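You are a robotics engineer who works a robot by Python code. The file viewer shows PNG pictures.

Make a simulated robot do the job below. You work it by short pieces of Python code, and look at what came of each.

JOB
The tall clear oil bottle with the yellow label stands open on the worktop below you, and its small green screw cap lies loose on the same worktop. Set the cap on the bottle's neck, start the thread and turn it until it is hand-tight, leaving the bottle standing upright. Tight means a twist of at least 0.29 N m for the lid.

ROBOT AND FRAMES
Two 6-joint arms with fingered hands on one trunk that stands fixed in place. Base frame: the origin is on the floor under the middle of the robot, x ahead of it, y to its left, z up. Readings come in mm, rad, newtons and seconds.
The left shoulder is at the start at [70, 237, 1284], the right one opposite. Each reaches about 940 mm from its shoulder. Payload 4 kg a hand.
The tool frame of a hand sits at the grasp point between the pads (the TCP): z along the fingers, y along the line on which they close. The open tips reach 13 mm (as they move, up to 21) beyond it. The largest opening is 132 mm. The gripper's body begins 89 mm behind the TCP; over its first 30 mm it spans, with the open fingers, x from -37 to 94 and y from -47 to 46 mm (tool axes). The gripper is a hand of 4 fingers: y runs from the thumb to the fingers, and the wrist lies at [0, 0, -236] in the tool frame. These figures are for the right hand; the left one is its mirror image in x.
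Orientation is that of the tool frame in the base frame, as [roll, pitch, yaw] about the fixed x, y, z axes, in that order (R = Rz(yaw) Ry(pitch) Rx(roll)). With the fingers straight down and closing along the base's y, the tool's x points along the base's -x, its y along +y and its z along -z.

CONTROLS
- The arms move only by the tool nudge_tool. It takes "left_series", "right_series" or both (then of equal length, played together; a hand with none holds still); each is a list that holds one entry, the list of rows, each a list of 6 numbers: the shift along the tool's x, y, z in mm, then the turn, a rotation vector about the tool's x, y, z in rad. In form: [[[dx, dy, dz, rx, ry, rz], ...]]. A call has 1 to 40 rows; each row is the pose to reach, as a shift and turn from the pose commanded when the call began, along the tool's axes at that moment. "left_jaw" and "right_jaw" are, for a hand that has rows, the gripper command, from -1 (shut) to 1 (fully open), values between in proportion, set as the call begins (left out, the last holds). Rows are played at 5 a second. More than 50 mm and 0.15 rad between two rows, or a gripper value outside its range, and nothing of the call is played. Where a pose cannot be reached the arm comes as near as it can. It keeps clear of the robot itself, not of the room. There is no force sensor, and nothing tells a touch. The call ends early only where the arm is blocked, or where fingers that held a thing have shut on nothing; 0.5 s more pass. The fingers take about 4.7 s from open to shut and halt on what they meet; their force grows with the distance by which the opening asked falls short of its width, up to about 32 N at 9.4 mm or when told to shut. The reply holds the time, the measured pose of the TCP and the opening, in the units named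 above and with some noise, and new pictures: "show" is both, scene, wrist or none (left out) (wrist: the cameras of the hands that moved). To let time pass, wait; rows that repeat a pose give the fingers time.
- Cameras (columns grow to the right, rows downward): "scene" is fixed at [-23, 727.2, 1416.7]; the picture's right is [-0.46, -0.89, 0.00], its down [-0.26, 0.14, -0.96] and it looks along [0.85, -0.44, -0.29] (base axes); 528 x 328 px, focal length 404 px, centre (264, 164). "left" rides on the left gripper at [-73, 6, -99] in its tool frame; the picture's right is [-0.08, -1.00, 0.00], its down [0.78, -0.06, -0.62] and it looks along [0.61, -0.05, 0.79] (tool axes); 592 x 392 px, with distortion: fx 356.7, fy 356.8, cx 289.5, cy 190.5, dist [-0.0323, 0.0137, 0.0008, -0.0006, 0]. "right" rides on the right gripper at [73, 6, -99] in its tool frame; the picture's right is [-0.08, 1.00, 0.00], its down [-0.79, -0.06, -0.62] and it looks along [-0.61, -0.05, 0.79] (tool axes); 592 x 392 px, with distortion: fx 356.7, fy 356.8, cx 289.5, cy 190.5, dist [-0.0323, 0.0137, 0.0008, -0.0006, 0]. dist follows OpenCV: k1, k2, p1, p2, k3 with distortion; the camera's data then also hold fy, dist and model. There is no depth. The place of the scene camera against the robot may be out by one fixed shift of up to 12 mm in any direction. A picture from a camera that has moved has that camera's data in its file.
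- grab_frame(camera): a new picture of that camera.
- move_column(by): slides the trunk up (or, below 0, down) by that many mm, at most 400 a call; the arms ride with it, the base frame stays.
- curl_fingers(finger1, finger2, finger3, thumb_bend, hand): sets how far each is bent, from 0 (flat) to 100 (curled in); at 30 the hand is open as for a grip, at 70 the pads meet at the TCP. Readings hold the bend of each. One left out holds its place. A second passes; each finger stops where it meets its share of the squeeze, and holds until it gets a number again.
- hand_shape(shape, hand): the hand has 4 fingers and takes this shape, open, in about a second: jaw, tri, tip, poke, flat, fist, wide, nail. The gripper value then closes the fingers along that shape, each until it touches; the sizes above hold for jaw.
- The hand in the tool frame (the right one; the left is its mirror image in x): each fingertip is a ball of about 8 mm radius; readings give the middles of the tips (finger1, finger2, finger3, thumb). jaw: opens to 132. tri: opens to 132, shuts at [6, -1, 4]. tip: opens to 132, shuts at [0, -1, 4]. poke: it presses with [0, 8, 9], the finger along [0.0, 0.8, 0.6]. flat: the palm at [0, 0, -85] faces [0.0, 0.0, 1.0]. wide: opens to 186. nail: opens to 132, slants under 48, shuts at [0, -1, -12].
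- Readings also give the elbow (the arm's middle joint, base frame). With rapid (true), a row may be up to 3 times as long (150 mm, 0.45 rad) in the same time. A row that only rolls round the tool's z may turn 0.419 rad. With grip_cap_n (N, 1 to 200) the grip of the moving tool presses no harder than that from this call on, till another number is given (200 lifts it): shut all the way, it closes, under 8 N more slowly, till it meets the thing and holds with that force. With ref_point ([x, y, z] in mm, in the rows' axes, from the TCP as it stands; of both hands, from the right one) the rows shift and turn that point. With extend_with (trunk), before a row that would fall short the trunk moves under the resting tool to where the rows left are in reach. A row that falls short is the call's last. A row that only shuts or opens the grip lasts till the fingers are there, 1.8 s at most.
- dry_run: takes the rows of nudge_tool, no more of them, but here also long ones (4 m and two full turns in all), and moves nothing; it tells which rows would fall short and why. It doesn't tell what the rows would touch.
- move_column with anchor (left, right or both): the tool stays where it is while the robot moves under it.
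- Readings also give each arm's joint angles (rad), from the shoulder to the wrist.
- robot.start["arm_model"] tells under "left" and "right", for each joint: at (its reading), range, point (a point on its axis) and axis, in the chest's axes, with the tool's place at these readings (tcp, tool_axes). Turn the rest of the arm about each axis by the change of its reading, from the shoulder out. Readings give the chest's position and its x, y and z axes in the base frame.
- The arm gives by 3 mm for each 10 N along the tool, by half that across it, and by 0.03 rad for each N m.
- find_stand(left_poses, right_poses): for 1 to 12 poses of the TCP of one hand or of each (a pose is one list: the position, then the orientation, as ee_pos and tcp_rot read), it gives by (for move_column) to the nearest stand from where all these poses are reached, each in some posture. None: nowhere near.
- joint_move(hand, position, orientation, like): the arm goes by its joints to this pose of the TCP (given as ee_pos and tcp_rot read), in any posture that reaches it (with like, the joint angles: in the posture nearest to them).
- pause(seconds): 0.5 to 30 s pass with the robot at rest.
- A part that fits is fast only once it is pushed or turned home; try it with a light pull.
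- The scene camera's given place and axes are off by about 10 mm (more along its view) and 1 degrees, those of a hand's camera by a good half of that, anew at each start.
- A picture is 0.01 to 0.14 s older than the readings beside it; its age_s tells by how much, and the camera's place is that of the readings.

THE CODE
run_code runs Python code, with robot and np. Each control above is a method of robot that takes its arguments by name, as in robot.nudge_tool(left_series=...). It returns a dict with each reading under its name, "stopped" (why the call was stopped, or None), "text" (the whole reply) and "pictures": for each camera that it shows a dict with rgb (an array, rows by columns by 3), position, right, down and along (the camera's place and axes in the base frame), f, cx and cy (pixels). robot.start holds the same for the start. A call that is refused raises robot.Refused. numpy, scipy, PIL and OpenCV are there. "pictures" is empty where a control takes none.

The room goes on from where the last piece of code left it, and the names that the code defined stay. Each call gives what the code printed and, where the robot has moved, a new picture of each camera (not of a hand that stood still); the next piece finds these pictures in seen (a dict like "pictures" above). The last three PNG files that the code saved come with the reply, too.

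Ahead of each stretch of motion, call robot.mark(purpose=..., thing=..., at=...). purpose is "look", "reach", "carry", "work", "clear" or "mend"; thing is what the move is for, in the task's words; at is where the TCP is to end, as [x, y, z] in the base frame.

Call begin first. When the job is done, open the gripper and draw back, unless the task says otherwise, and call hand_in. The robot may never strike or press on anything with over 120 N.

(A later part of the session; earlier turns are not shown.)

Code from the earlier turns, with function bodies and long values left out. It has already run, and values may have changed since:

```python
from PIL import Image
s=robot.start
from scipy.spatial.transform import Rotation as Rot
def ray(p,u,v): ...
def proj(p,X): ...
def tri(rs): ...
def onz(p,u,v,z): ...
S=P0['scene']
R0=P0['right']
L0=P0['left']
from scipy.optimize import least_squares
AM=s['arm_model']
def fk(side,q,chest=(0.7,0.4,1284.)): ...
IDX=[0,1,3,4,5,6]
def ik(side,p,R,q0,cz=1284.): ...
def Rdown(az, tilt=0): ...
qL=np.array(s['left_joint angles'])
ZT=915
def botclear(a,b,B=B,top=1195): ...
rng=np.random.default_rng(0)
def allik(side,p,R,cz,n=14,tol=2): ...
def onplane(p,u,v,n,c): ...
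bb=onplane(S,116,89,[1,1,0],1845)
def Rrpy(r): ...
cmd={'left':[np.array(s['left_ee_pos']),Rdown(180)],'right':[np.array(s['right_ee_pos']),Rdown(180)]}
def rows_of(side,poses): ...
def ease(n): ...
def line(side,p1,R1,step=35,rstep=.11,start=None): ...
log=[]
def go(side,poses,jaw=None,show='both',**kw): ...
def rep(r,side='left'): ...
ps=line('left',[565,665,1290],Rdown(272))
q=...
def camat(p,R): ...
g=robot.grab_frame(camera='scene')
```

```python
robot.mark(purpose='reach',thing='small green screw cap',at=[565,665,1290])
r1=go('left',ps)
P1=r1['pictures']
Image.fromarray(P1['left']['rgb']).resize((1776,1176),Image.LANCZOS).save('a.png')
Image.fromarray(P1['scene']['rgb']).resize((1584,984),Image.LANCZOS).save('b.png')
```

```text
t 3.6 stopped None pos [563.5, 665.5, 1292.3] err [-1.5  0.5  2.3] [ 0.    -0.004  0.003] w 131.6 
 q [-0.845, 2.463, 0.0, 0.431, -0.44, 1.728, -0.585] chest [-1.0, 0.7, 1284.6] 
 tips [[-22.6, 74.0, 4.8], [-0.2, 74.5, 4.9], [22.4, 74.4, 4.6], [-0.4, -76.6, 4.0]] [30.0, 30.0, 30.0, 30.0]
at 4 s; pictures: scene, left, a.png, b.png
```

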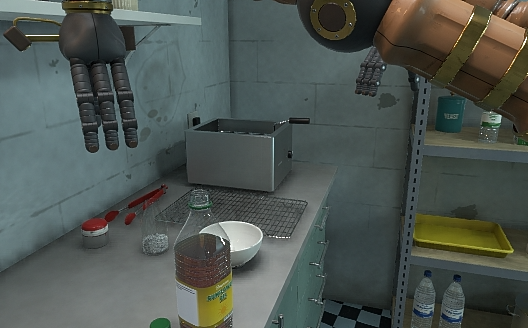

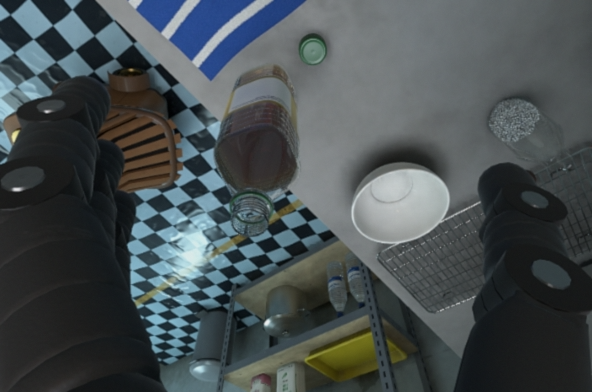

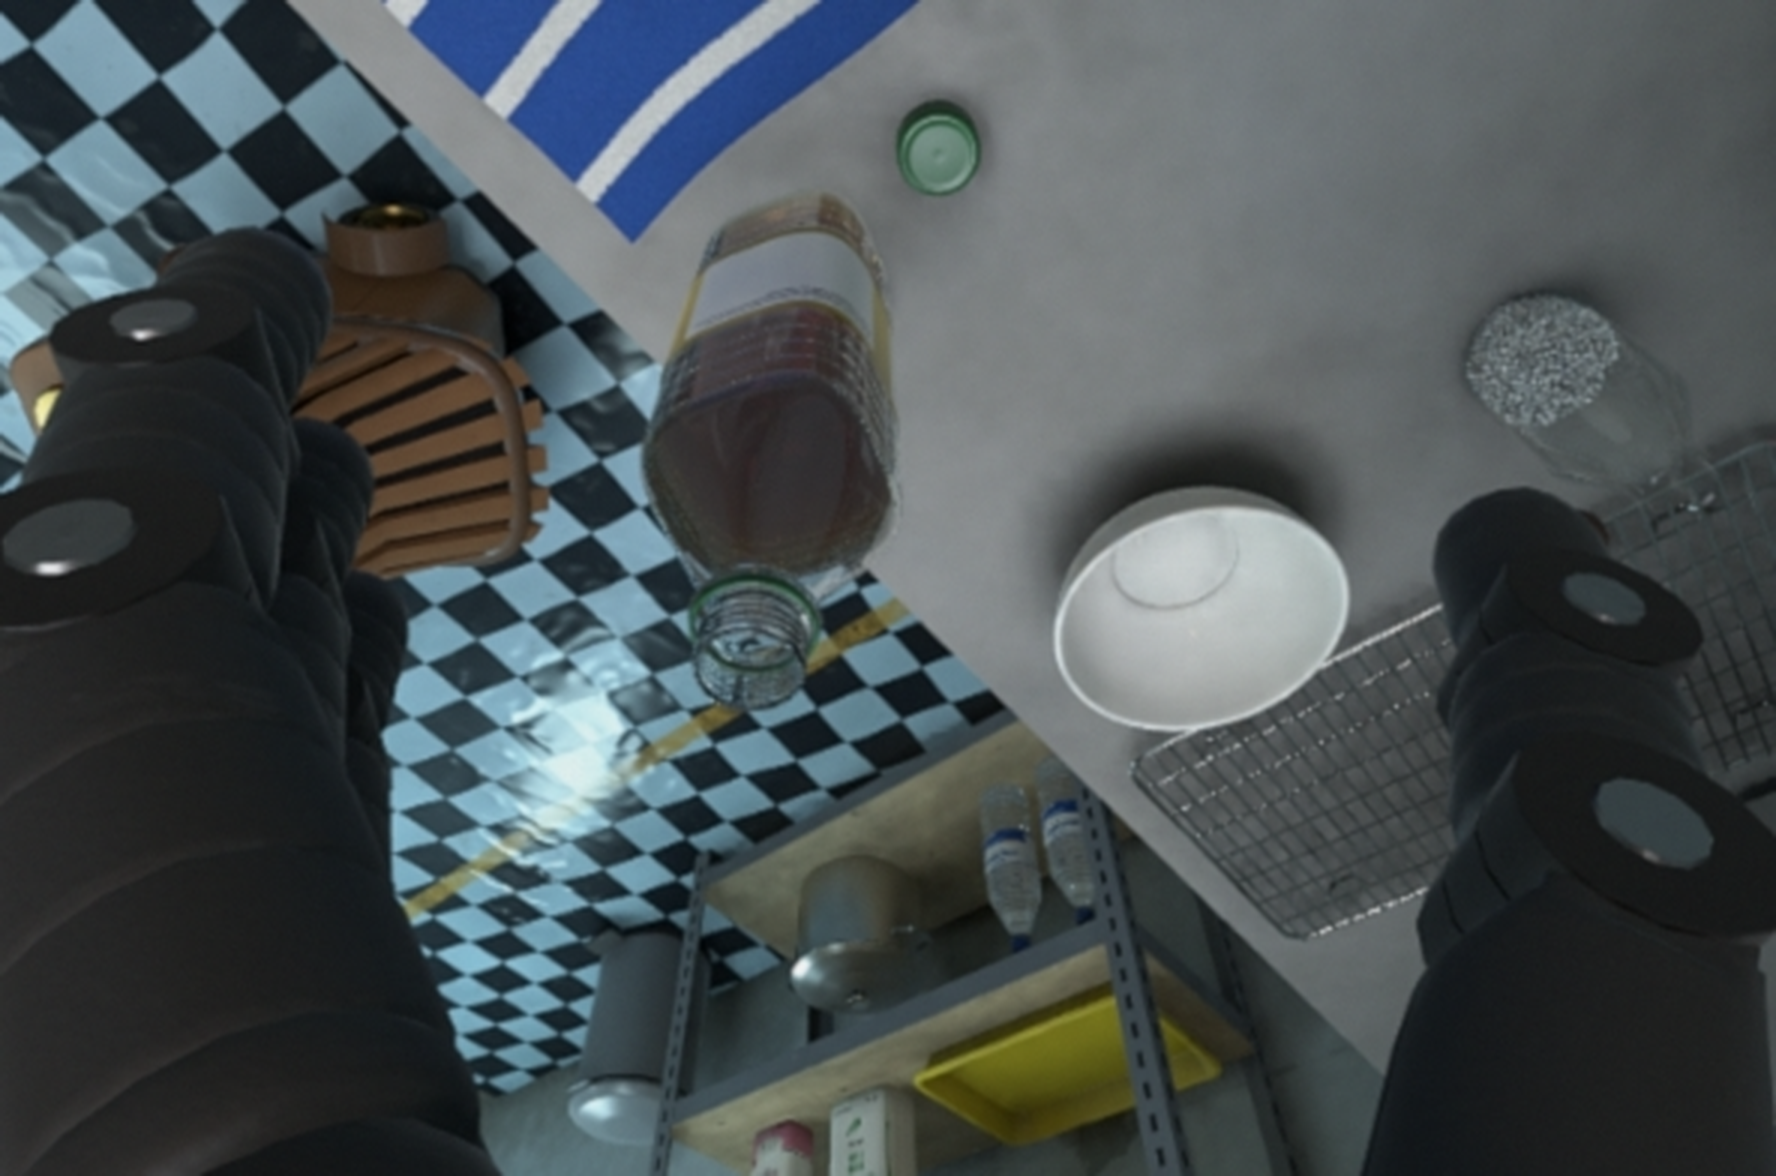

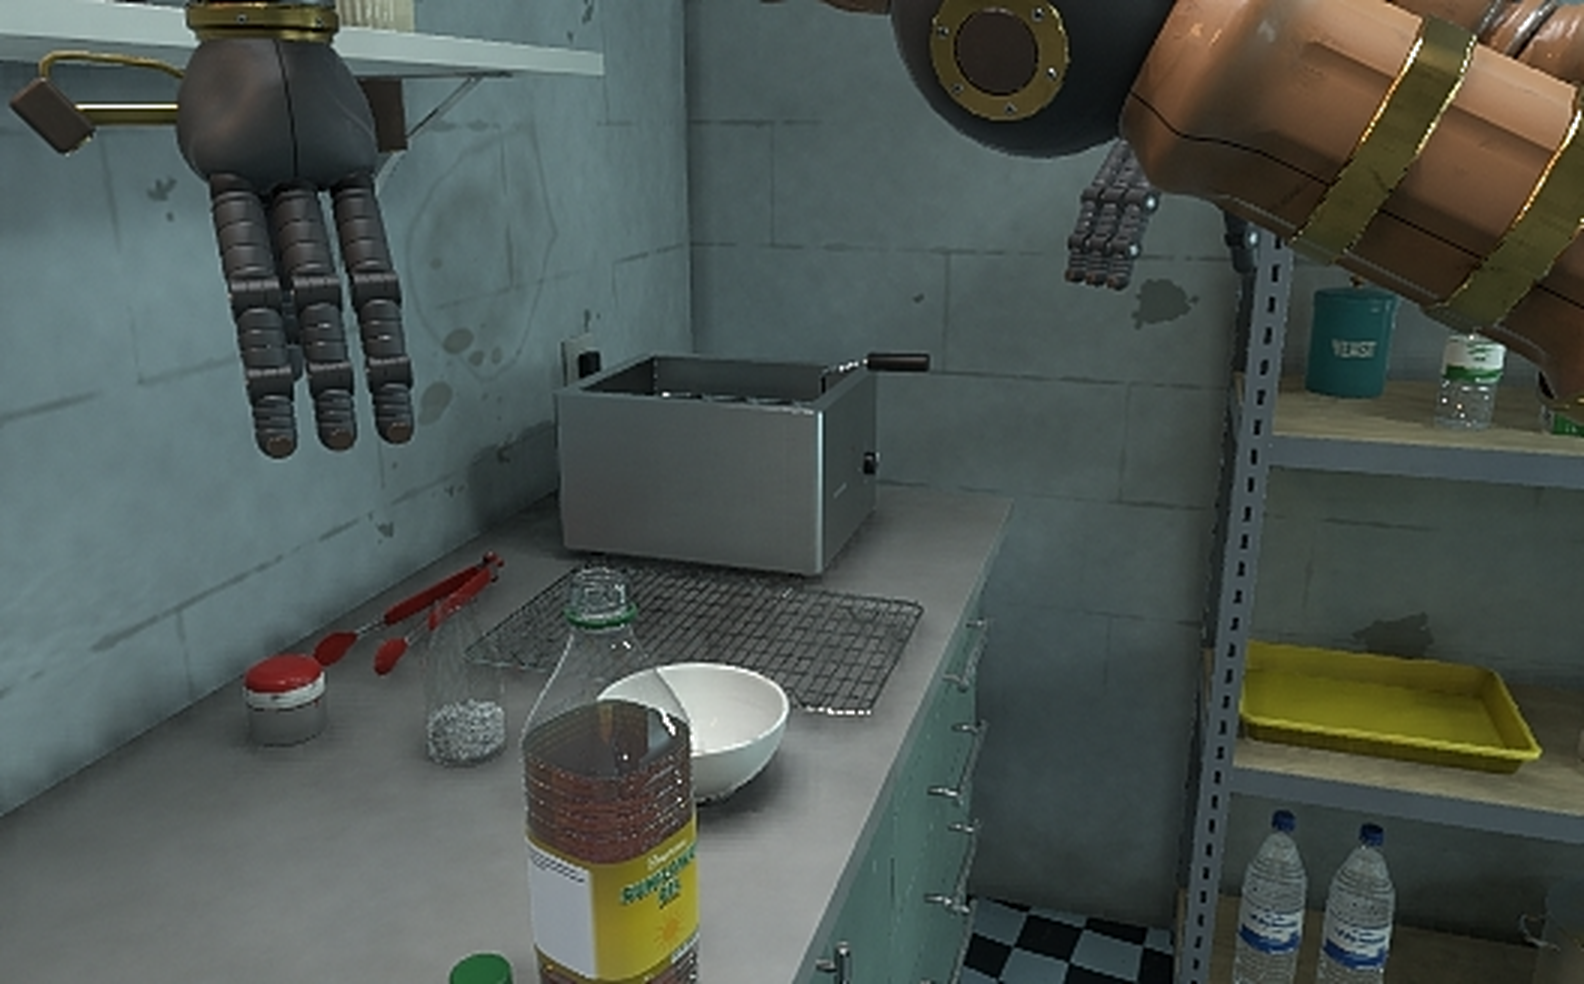

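```python
from PIL import ImageDraw
def avg(cam,n=5):
    fr=[robot.grab_frame(camera=cam)['pictures'][cam] for _ in range(n)]
    p=dict(fr[0]);p['rgb']=np.mean([f['rgb'] for f in fr],0).round().astype(np.uint8)
    for k in('position','right','down','along'):p[k]=np.mean([f[k] for f in fr],0)
    return p
def zoom(p,box,k,name=None,pts=None,curves=None,gain=1.,grid=10):
    a=np.clip(p['rgb']*float(gain),0,255).astype(np.uint8)
    im=Image.fromarray(a).crop(box).resize(((box[2]-box[0])*k,(box[3]-box[1])*k),Image.BICUBIC);d=ImageDraw.Draw(im)
    T=lambda u,v:((u-box[0]+.5)*k,(v-box[1]+.5)*k)
    for u in range(-(-box[0]//grid)*grid,box[2],grid):x=T(u,0)[0];d.line([x,0,x,8],fill='yellow');d.text((x+2,8),str(u),fill='yellow')
    for v in range(-(-box[1]//grid)*grid,box[3],grid):y=T(0,v)[1];d.line([0,y,8,y],fill='yellow');d.text((10,y-5),str(v),fill='yellow')
    for u,v in (pts if pts is not None else []):x,y=T(u,v);d.ellipse([x-3,y-3,x+3,y+3],outline='red')
    for c in curves or []:
        for u,v in c:x,y=T(u,v);d.ellipse([x-1,y-1,x+1,y+1],fill='red')
    if name:im.save(name)
    return im
def side(ims,name):
    W=sum(i.width for i in ims);H=max(i.height for i in ims);o=Image.new('RGB',(W,H));x=0
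    for i in ims:o.paste(i,(x,0));x+=i.width
    o.save(name)
L1=avg('left');S1=avg('scene')
side([zoom(L1,(288,24,338,74),14,gain=1.4),zoom(L1,(220,180,285,245),12,gain=1.4)],'a.png')
side([zoom(S1,(178,180,224,226),14,gain=1.4),zoom(S1,(140,300,180,328),14,gain=1.4),zoom(S1,(75,120,145,160),8,gain=1.4)],'b.png')
side([zoom(S,(275,105,330,145),10,gain=1.6),zoom(S,(350,70,425,130),10,gain=1.6)],'c.png')
print(tri([ray(S1,160.3,324),ray(L1,312.5,51)]),tri([ray(S1,200,204),ray(L1,251,206.5)]))
```

```text
(array([598.721, 609.192, 932.193]), [1.4, 1.4]) (array([ 544.616,  544.847, 1168.704]), [1.7, 1.7])
at 4 s; pictures: a.png, b.png, c.png
```

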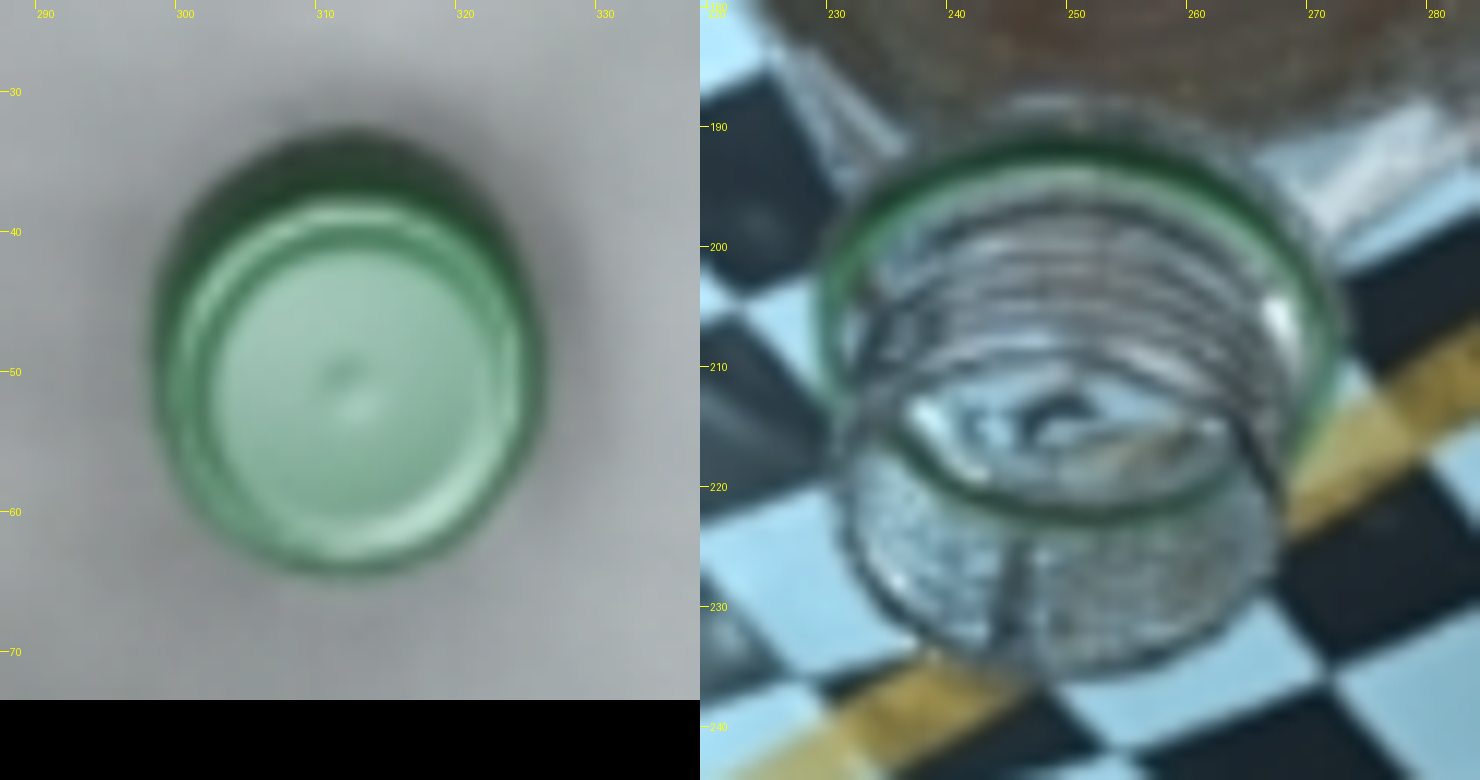

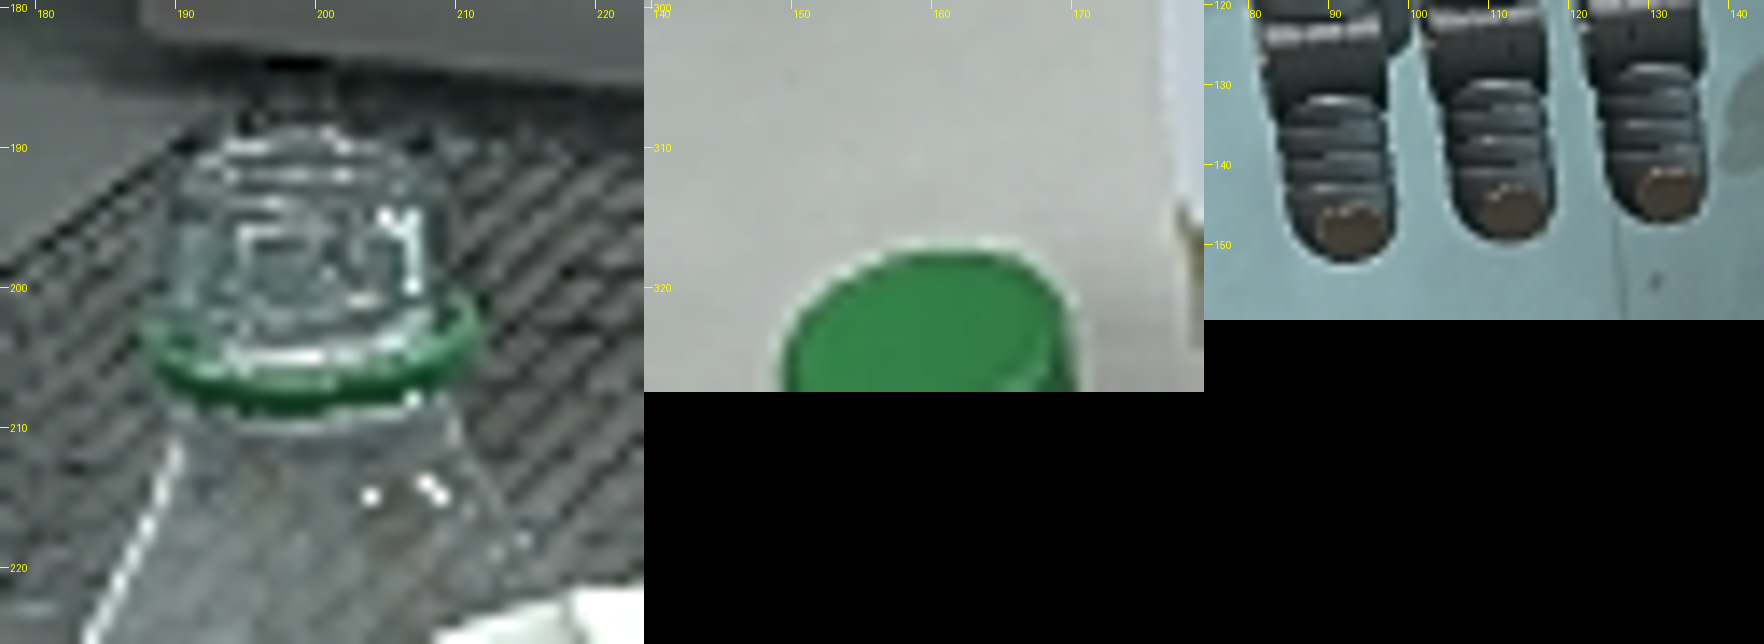

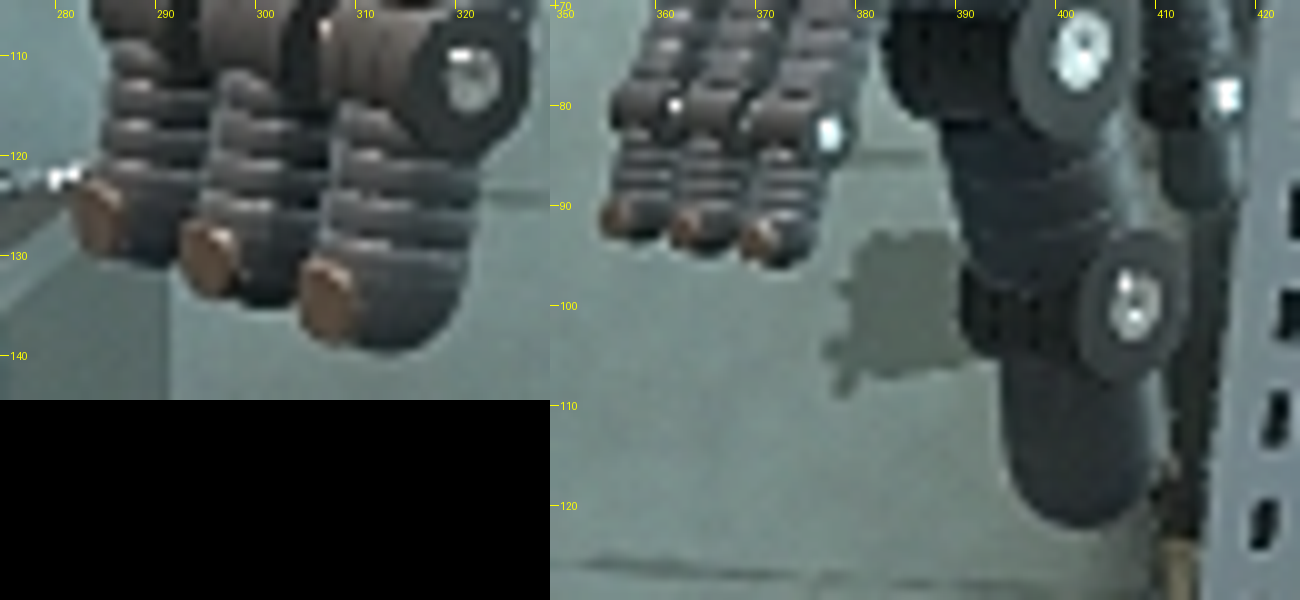

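```python
def tipsW(r,side): return np.array(r[side+'_ee_pos'])+np.array(r[side+'_fingertips'])@Rrpy(r[side+'_tcp_rot']).T
known=[]
for X,uv in zip(tipsW(s,'left'),[(290,124.5),(301,128),(313,132),(402.5,115)]):known.append(('scene',S,X,uv,.8))
for X,uv in zip(tipsW(s,'right'),[(372,92.5),(365.7,91.3),(359.7,90.3),(414,87)]):known.append(('scene',S,X,uv,1))
for X,uv in zip(tipsW(r1,'left'),[(91.8,145.6),(111.8,143),(131,140.7)]):known.append(('scene',S,X,uv,.6))
obs={'cap':[('scene',S,(159.5,323.5),.6),('left',L1,(312.4,51),.5)],
 'ring':[('scene',S,(199.6,202.8),.6),('left',L1,(250.7,207.2),.5)],
 'mouth':[('scene',S,(199.2,193),1),('left',L1,(249.7,222),.8)],
 'rackA':[('scene',S,(307.3,201.3),1.5),('right',R0,(320,179),1.5),('left',L1,(432,313),2)],
 'rackB':[('scene',S,(289.5,237.5),1.5),('right',R0,(449,65),1.5),('left',L1,(377,256),2)],
 'corner':[('scene',S,(337.3,167.7),1),('right',R0,(170,287),1)],
 'fry':[('scene',S,(273.5,136),1),('right',R0,(364,322),1)]}
def corr(p,x):
    c=dict(p);M=np.stack([p['right'],p['down'],p['along']],1)
    c['position']=p['position']+M@x[:3];M=M@Rot.from_rotvec(x[3:]).as_matrix()
    c['right'],c['down'],c['along']=M.T;return c
CN={'scene':0,'left':1,'right':2}
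def bundle(verbose=True):
    global CAL,PT
    names=list(obs);x0=np.r_[np.zeros(18),np.concatenate([tri([ray(o[1],*o[2]) for o in obs[n]])[0] for n in names])]
    sg=np.r_[8,8,12,[.012]*3,[3.5]*3,[.006]*3,[3.5]*3,[.006]*3]
    def f(x):
        e=[x[:18]/sg]
        for c,p,X,uv,w in known:e.append((proj(corr(p,x[6*CN[c]:6*CN[c]+6]),X)[0]-uv)/w)
        for i,n in enumerate(names):
            for c,p,uv,w in obs[n]:e.append((proj(corr(p,x[6*CN[c]:6*CN[c]+6]),x[18+3*i:21+3*i])[0]-uv)/w)
        return np.concatenate(e)
    r=least_squares(f,x0,x_scale='jac');sd=np.sqrt(np.diag(np.linalg.inv(r.jac.T@r.jac)))
    CAL={c:r.x[6*i:6*i+6] for c,i in CN.items()};PT={n:r.x[18+3*i:21+3*i] for i,n in enumerate(names)}
    if verbose:
        for c,i in CN.items():print(c,CAL[c],sd[6*i:6*i+6])
        for i,n in enumerate(names):print(n,PT[n].round(1),sd[18+3*i:21+3*i].round(1))
        print('res',r.fun.round(1))
bundle()
def circ(c,r,n=60,R=np.eye(3)):
    t=np.linspace(0,2*np.pi,n,endpoint=False);return np.array(c)+(np.stack([np.cos(t),np.sin(t),0*t],1)*r)@R.T
Lc=corr(L1,CAL['left']);Sc=corr(S1,CAL['scene'])
side([zoom(L1,(288,24,338,74),14,gain=1.4,curves=[proj(Lc,circ(PT['cap']-[0,0,1],17.5)),proj(Lc,circ(PT['cap']-[0,0,16],17.5))]),zoom(L1,(220,180,285,245),12,gain=1.4,curves=[proj(Lc,circ(PT['ring'],18)),proj(Lc,circ(PT['mouth'],15))])],'a.png')
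```

```text
scene [ 2.632  6.615  8.531 -0.002  0.003  0.004] [1.179 1.306 1.046 0.002 0.002 0.002]
left [-3.112  2.162 -2.752  0.002 -0.007  0.001] [3.124 1.634 2.537 0.004 0.005 0.006]
right [-1.037  1.91   0.423 -0.003 -0.002  0.   ] [3.222 2.932 3.272 0.005 0.005 0.005]
cap [593.  607.2 931.7] [3.6 1.4 3.3]
ring [ 539.   541.2 1166. ] [2.9 1.3 1.6]
mouth [ 539.8  540.  1182.6] [2.9 1.7 1.9]
rackA [946.3  62.8 926.1] [6.3 4.6 5.4]
rackB [768.5 239.1 928.6] [4.2 3.4 4.2]
corner [1247.9 -287.4  898.3] [16.6 12.3  9.9]
fry [1073.   111.9 1112.7] [7.9 3.7 3.9]
res [ 0.3  0.8  0.7 -0.1  0.2  0.3 -0.9  0.6 -0.8  0.4 -1.1  0.1 -0.3  0.5
  0.1 -0.6 -0.3  0.   0.2 -0.2 -0.4  0.2 -0.4 -0.1  0.9  0.2  0.6 -0.2
 -0.3 -0.  -1.  -0.1  0.2  0.1  0.4 -0.6  0.   0.3 -0.3  0.   0.6 -0.3
  0.  -0.4 -0.5  0.6 -0.   0.4  0.1 -0.2  0.  -0.1 -0.1  0.2  0.   0.1
 -0.2  0.1 -0.9 -0.2 -0.2  0.1 -0.9  0.1 -0.1 -0.  -0.  -0.   0.2  0.2
  0.1  0.1]
at 4 s; pictures: a.png
```

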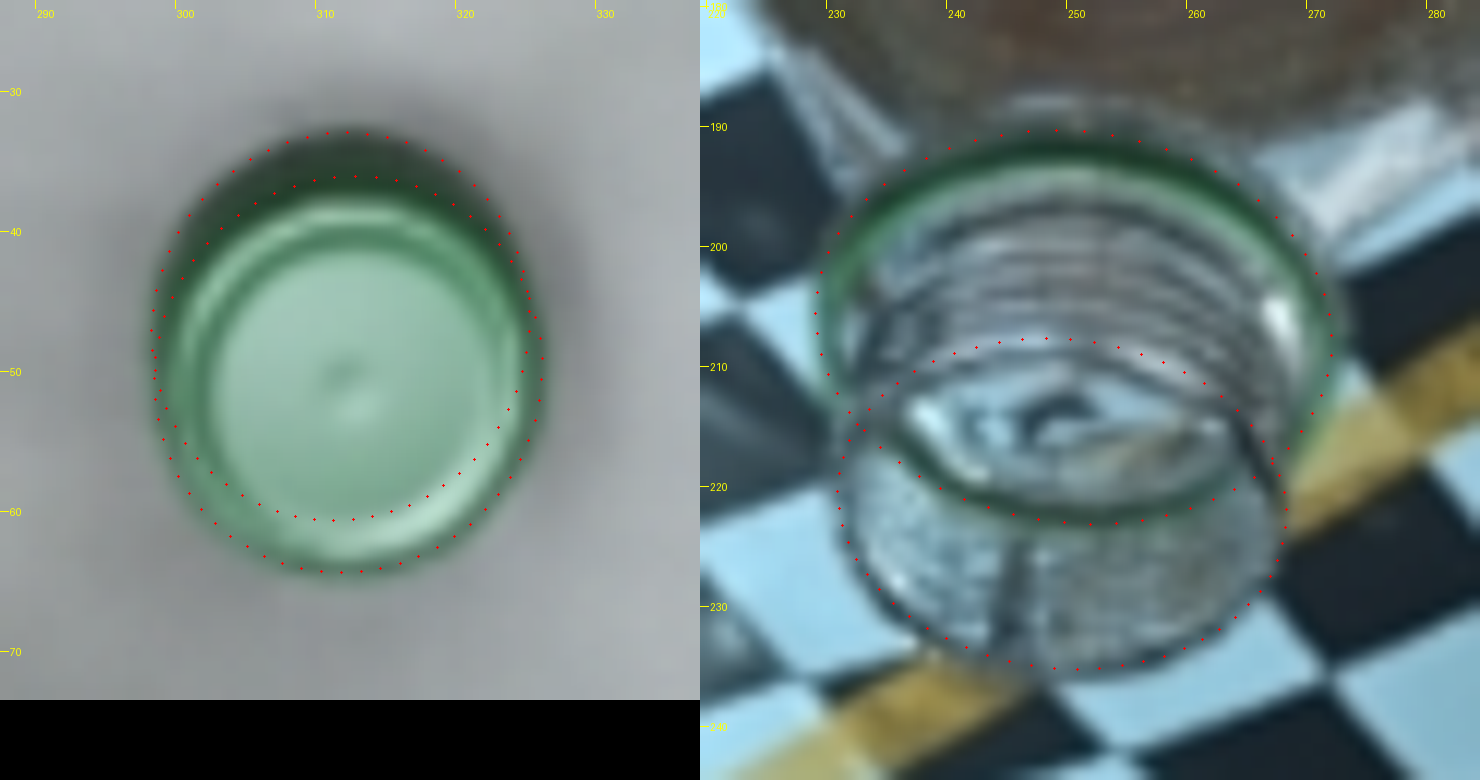

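```python
C=PT['cap'].copy();B0=np.array([539.4,540.8])
def rsq(c,z,h,rc,ang,n=12):
    o=[]
    for k in range(4):
        cc=(h-rc)*np.sqrt(2)*np.array([np.cos(k*np.pi/2+np.pi/4),np.sin(k*np.pi/2+np.pi/4)])
        for t in np.linspace(0,np.pi/2,n):o.append(cc+rc*np.array([np.cos(k*np.pi/2+t),np.sin(k*np.pi/2+t)]))
    a=np.radians(ang);o=np.array(o)@np.array([[np.cos(a),np.sin(a)],[-np.sin(a),np.cos(a)]])+c
    return np.c_[o,np.full(len(o),z)]
cs=[rsq(B0,z,37,20,22) for z in (917,1093)]
side([zoom(L1,(195,50,315,245),5,gain=1.4,curves=[proj(Lc,c) for c in cs]),zoom(S1,(160,180,250,328),6,gain=1.4,curves=[proj(Sc,c) for c in cs])],'a.png')
print('cloth',[onz(Lc,u,v,916).round() for u,v in ((211,80),(305,0),(127,0))],'edge',[onz(Lc,u,v,915).round() for u,v in ((96,0),(330,230),(460,357))],'bowl',onz(Lc,352,205,975).round())
for sh in ((20,-40),(30,-35),(45,-60),(60,-75)):
    Bn=B0+sh
    for cz in (1200,1220,1240):
        q,e,pts=ik('left',np.r_[Bn,1185],Rdown(272),r1['left_joint angles'],cz);o=f'{sh} {cz} neck q2 {q[1]:.2f} e {e:.1f} |'
        for az,tilt in ((272,0),(280,5)):
            p=np.r_[C[:2],929];q,e,pts=ik('left',p,Rdown(az,tilt),r1['left_joint angles'],cz)
            o+=f' q1 {q[0]:.2f} e {e:.1f} fore {botclear(pts[3],pts[5],Bn,1183)} hand {botclear(pts[5],p,Bn,1183)} |'
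        print(o)
```

```text
cloth [array([462., 550., 916.]), array([577., 661., 916.]), array([363., 640., 916.])] edge [array([324., 636., 915.]), array([673., 286., 915.]), array([1104., -143.,  915.])] bowl [682. 398. 975.]
(20, -40) 1200 neck q2 2.57 e 0.1 | q1 -1.01 e 0.0 fore 66 hand 65 | q1 -1.04 e 0.0 fore 82 hand 65 |
(20, -40) 1220 neck q2 2.55 e 0.0 | q1 -1.06 e 0.0 fore 66 hand 65 | q1 -1.09 e 0.0 fore 82 hand 65 |
(20, -40) 1240 neck q2 2.53 e 0.0 | q1 -1.11 e 0.0 fore 66 hand 65 | q1 -1.14 e 0.0 fore 81 hand 65 |
(30, -35) 1200 neck q2 2.57 e 3.2 | q1 -1.01 e 0.0 fore 65 hand 57 | q1 -1.04 e 0.0 fore 81 hand 57 |
(30, -35) 1220 neck q2 2.56 e 0.0 | q1 -1.06 e 0.0 fore 65 hand 57 | q1 -1.09 e 0.0 fore 81 hand 57 |
(30, -35) 1240 neck q2 2.55 e 0.0 | q1 -1.11 e 0.0 fore 65 hand 57 | q1 -1.14 e 0.0 fore 81 hand 57 |
(45, -60) 1200 neck q2 2.57 e 20.1 | q1 -1.01 e 0.0 fore 94 hand 80 | q1 -1.04 e 0.0 fore 110 hand 80 |
(45, -60) 1220 neck q2 2.57 e 15.9 | q1 -1.06 e 0.0 fore 93 hand 80 | q1 -1.09 e 0.0 fore 110 hand 80 |
(45, -60) 1240 neck q2 2.57 e 12.2 | q1 -1.11 e 0.0 fore 93 hand 80 | q1 -1.14 e 0.0 fore 109 hand 80 |
(60, -75) 1200 neck q2 2.57 e 33.1 | q1 -1.01 e 0.0 fore 109 hand 95 | q1 -1.04 e 0.0 fore 126 hand 95 |
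(60, -75) 1220 neck q2 2.57 e 29.1 | q1 -1.06 e 0.0 fore 110 hand 95 | q1 -1.09 e 0.0 fore 126 hand 95 |
(60, -75) 1240 neck q2 2.57 e 25.4 | q1 -1.11 e 0.0 fore 110 hand 95 | q1 -1.14 e 0.0 fore 126 hand 95 |
at 4 s; pictures: a.png
```

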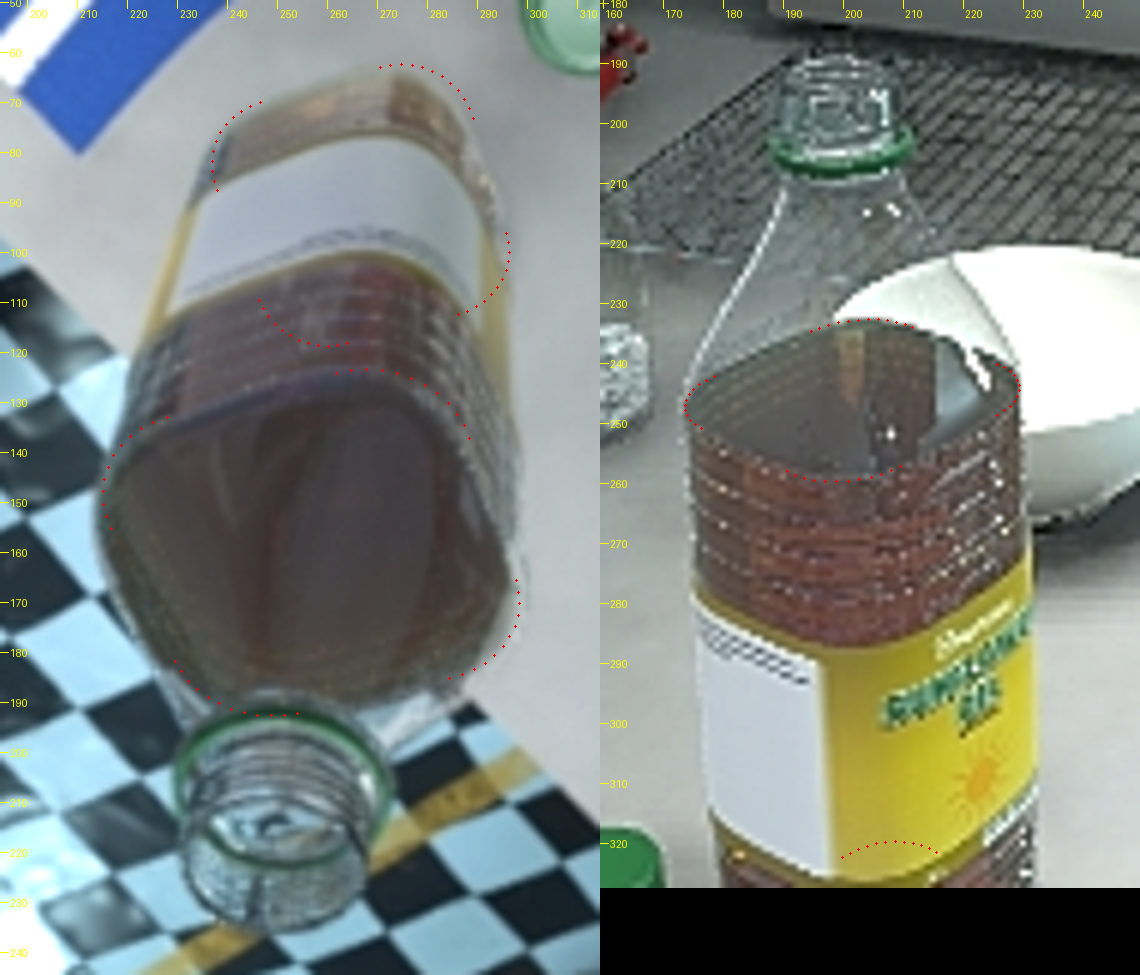

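```python
def jw(w): return float(w/66.-1)
robot.mark(purpose='reach',thing="oil bottle's neck (to set the bottle aside from the cap)",at=[539.5,541,1178])
r=go('left',line('left',[539.5,541,1280],Rdown(272),step=25),jaw=jw(68),show='none')
r2=robot.move_column(by=-62);cmd['left'][0]=cmd['left'][0]+[0,0,-62];rep(r2)
L2=avg('left');S2=avg('scene')
Lc=corr(L2,CAL['left'])
zoom(L2,(100,40,500,320),4,'a.png',gain=1.4,grid=20,curves=[proj(Lc,circ(PT['ring'],18)),proj(Lc,circ(PT['mouth'],15))],pts=proj(Lc,tipsW(r2,'left')))
zoom(S2,(120,0,380,240),5,'b.png',gain=1.4,grid=20,pts=proj(Sc,np.r_[tipsW(r2,'left'),fk('left',r2['left_joint angles'],r2['chest position'])[2][3:]]))
```

```text
t 6.0 stopped None pos [534.5, 543.1, 1280.5] err [-5.   2.1  0.5] [ 0.    -0.004  0.003] w 67.2 
 q [-0.375, 2.477, 0.0, 1.258, -0.621, 1.445, -0.161] chest [0.7, 0.2, 1284.6] 
 tips [[-22.7, 42.0, 4.4], [-0.4, 42.5, 5.2], [22.9, 41.5, 4.9], [-0.2, -43.2, 4.0]] [50.0, 50.0, 50.0, 50.0]
t 7.3 stopped None pos [535.7, 542.6, 1220.6] err [-3.8  1.6  2.6] [ 0.    -0.004  0.005] w 67.4 
 q [-0.377, 2.477, 0.0, 1.255, -0.62, 1.447, -0.162] chest [0.2, -0.4, 1222.1] 
 tips [[-22.7, 42.0, 4.4], [-0.4, 42.5, 5.2], [22.9, 41.5, 4.9], [-0.2, -43.2, 4.0]] [49.0, 49.0, 49.0, 49.0]
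at 7 s; pictures: scene, right, left, a.png, b.png
```

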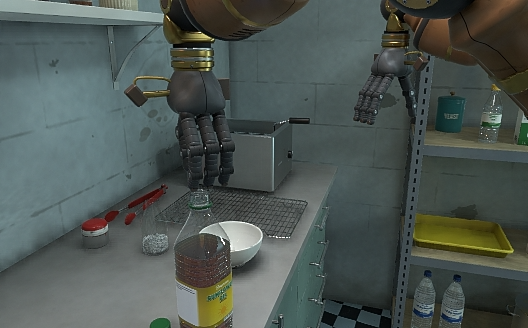

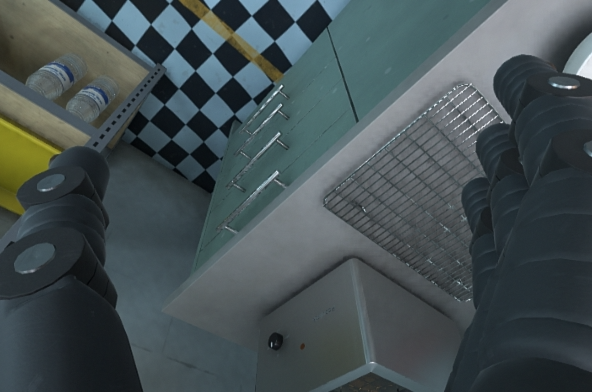

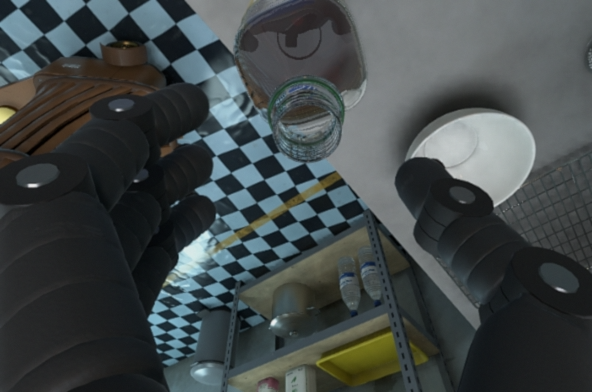

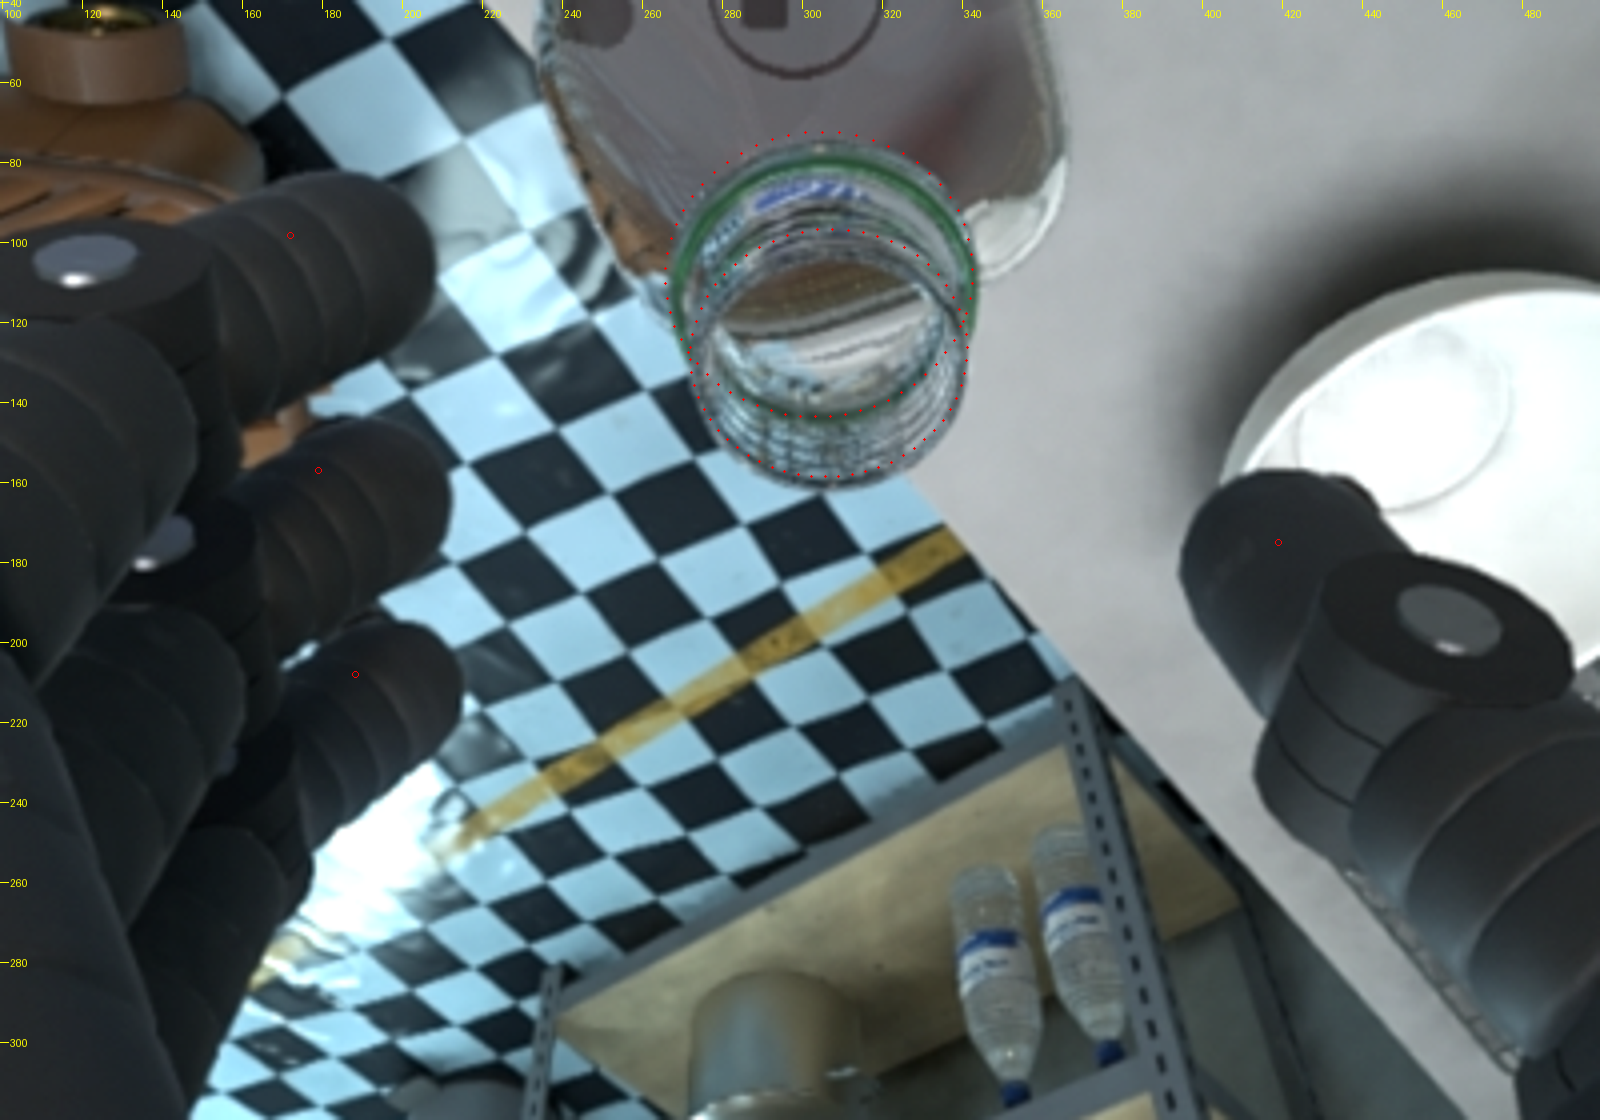

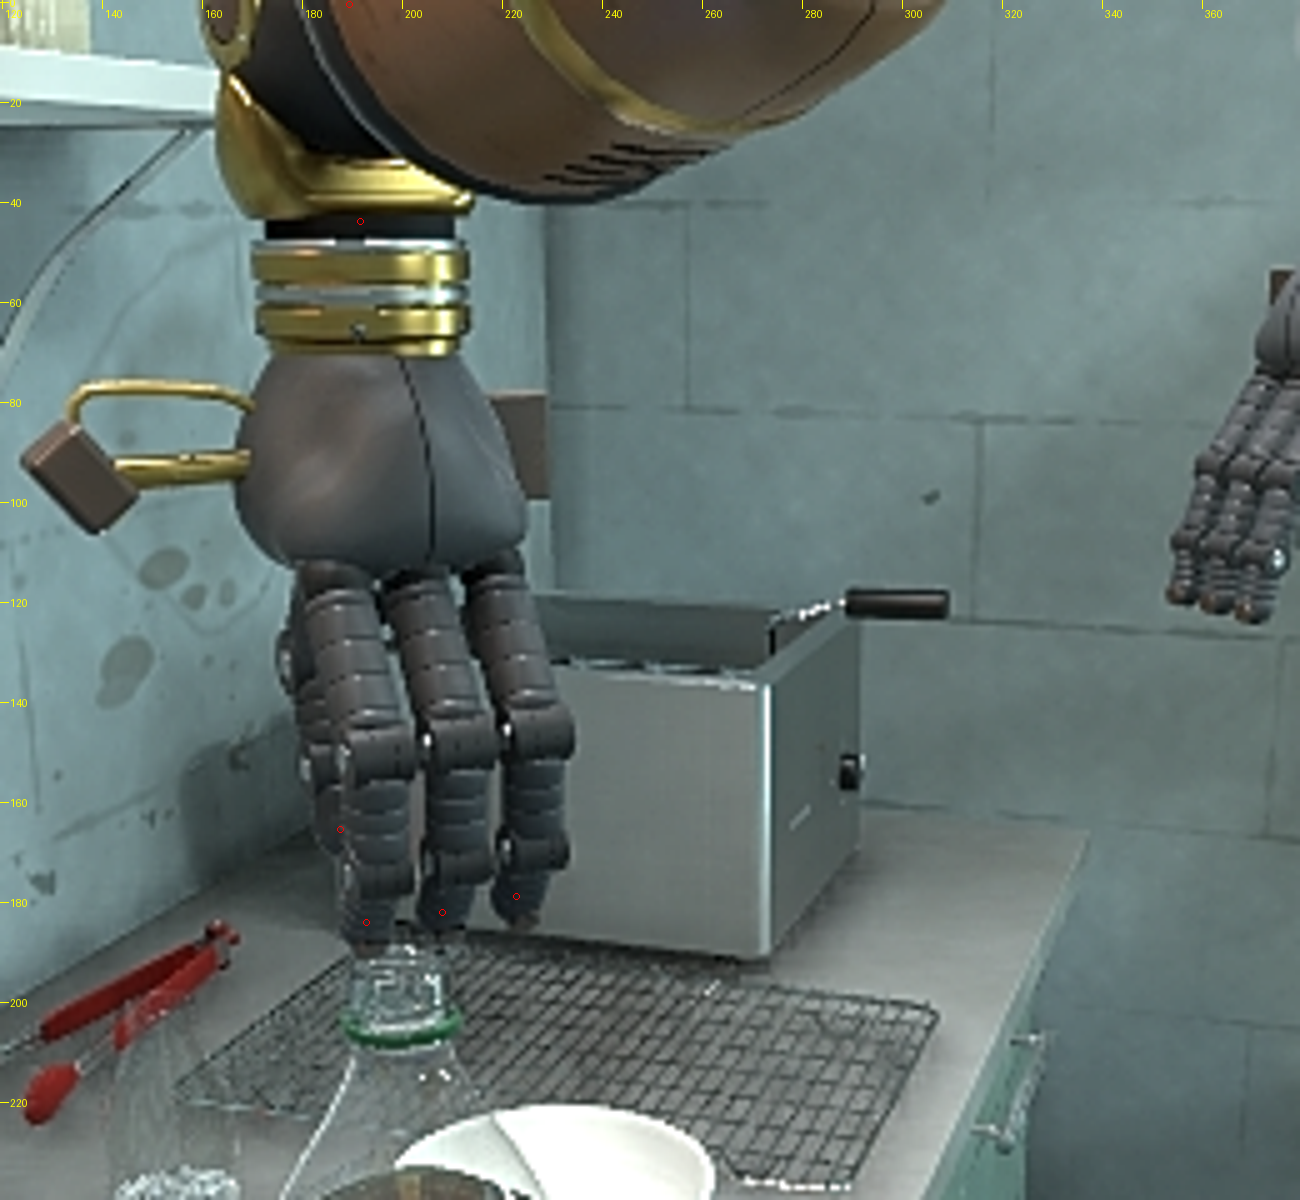

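```python
for i in range(5):
    g=robot.grab_frame(camera='left')['pictures']['left'];print(g['position'],g['along'],g['right'])
for r_,p_ in ((s,L0),(r1,P1['left']),(r1,L1),(r2,L2)):
    R_=Rrpy(r_['left_tcp_rot']);print(R_.T@(p_['position']-r_['left_ee_pos']),R_.T@p_['along'],R_.T@p_['right'], 'fk',fk('left',r_['left_joint angles'],r_['chest position'])[0],r_['left_ee_pos'])
side([zoom(L2,(140,70,225,250),6,gain=2.5),zoom(L2,(385,145,455,225),6,gain=2.5),zoom(L2,(260,68,350,168),9,gain=1.4)],'a.png')
pts=fk('left',r2['left_joint angles'],r2['chest position'])[2];W,E=pts[5],pts[3];ax=(E-W)/np.linalg.norm(E-W)
print(pts)
for uv in [(180,29),(200,31),(214,38),(232,40.3),(250,37),(265,28),(280,23),(295,12),(308,0)]:
    o,d=ray(Sc,*uv);n=np.cross(ax,d);n/=np.linalg.norm(n)
    t=np.linalg.lstsq(np.stack([ax,-d],1),o-W,rcond=None)[0]
    print(uv,'along',round(t[0]),'radius',round(abs((o-W)@n)))
```

```text
[ 528.4  613.  1317.8] [ 0.067 -0.61  -0.79 ] [0.994 0.108 0.   ]
[ 528.4  613.  1317.8] [ 0.067 -0.61  -0.79 ] [0.994 0.108 0.   ]
[ 528.4  613.  1317.8] [ 0.067 -0.61  -0.79 ] [0.994 0.108 0.   ]
[ 528.4  613.  1317.8] [ 0.067 -0.61  -0.79 ] [0.994 0.108 0.   ]
[ 528.4  613.  1317.8] [ 0.067 -0.61  -0.79 ] [0.994 0.108 0.   ]
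[-70.803   4.416 -97.997] [ 0.615 -0.047  0.787] [-0.075 -0.997 -0.001] fk [ 338.153  413.126 1322.19 ] [340.2, 413.6, 1320.8]
[-73.123   6.051 -98.011] [ 0.614 -0.048  0.788] [-0.077 -0.997 -0.   ] fk [ 561.739  666.169 1292.196] [563.5, 665.5, 1292.3]
[-73.123   6.051 -98.011] [ 0.614 -0.048  0.788] [-0.077 -0.997 -0.   ] fk [ 561.739  666.169 1292.196] [563.5, 665.5, 1292.3]
[-70.974   5.16  -96.919] [ 0.615 -0.048  0.787] [-0.078 -0.997  0.   ] fk [ 535.052  541.893 1220.491] [535.7, 542.6, 1220.6]
[[  69.8    163.2   1222.4  ]
 [  69.795  236.1   1222.402]
 [ 100.914  302.45  1301.116]
 [ 202.641  457.168 1473.255]
 [ 308.694  496.456 1485.196]
 [ 534.911  540.885 1456.789]
 [ 534.984  541.15  1401.789]]
(180, 29) along -37 radius 34
(200, 31) along 13 radius 40
(214, 38) along 45 radius 50
(232, 40.3) along 83 radius 55
(250, 37) along 117 radius 53
(265, 28) along 142 radius 45
(280, 23) along 166 radius 41
(295, 12) along 188 radius 32
(308, 0) along 206 radius 23
at 7 s; pictures: a.png
```

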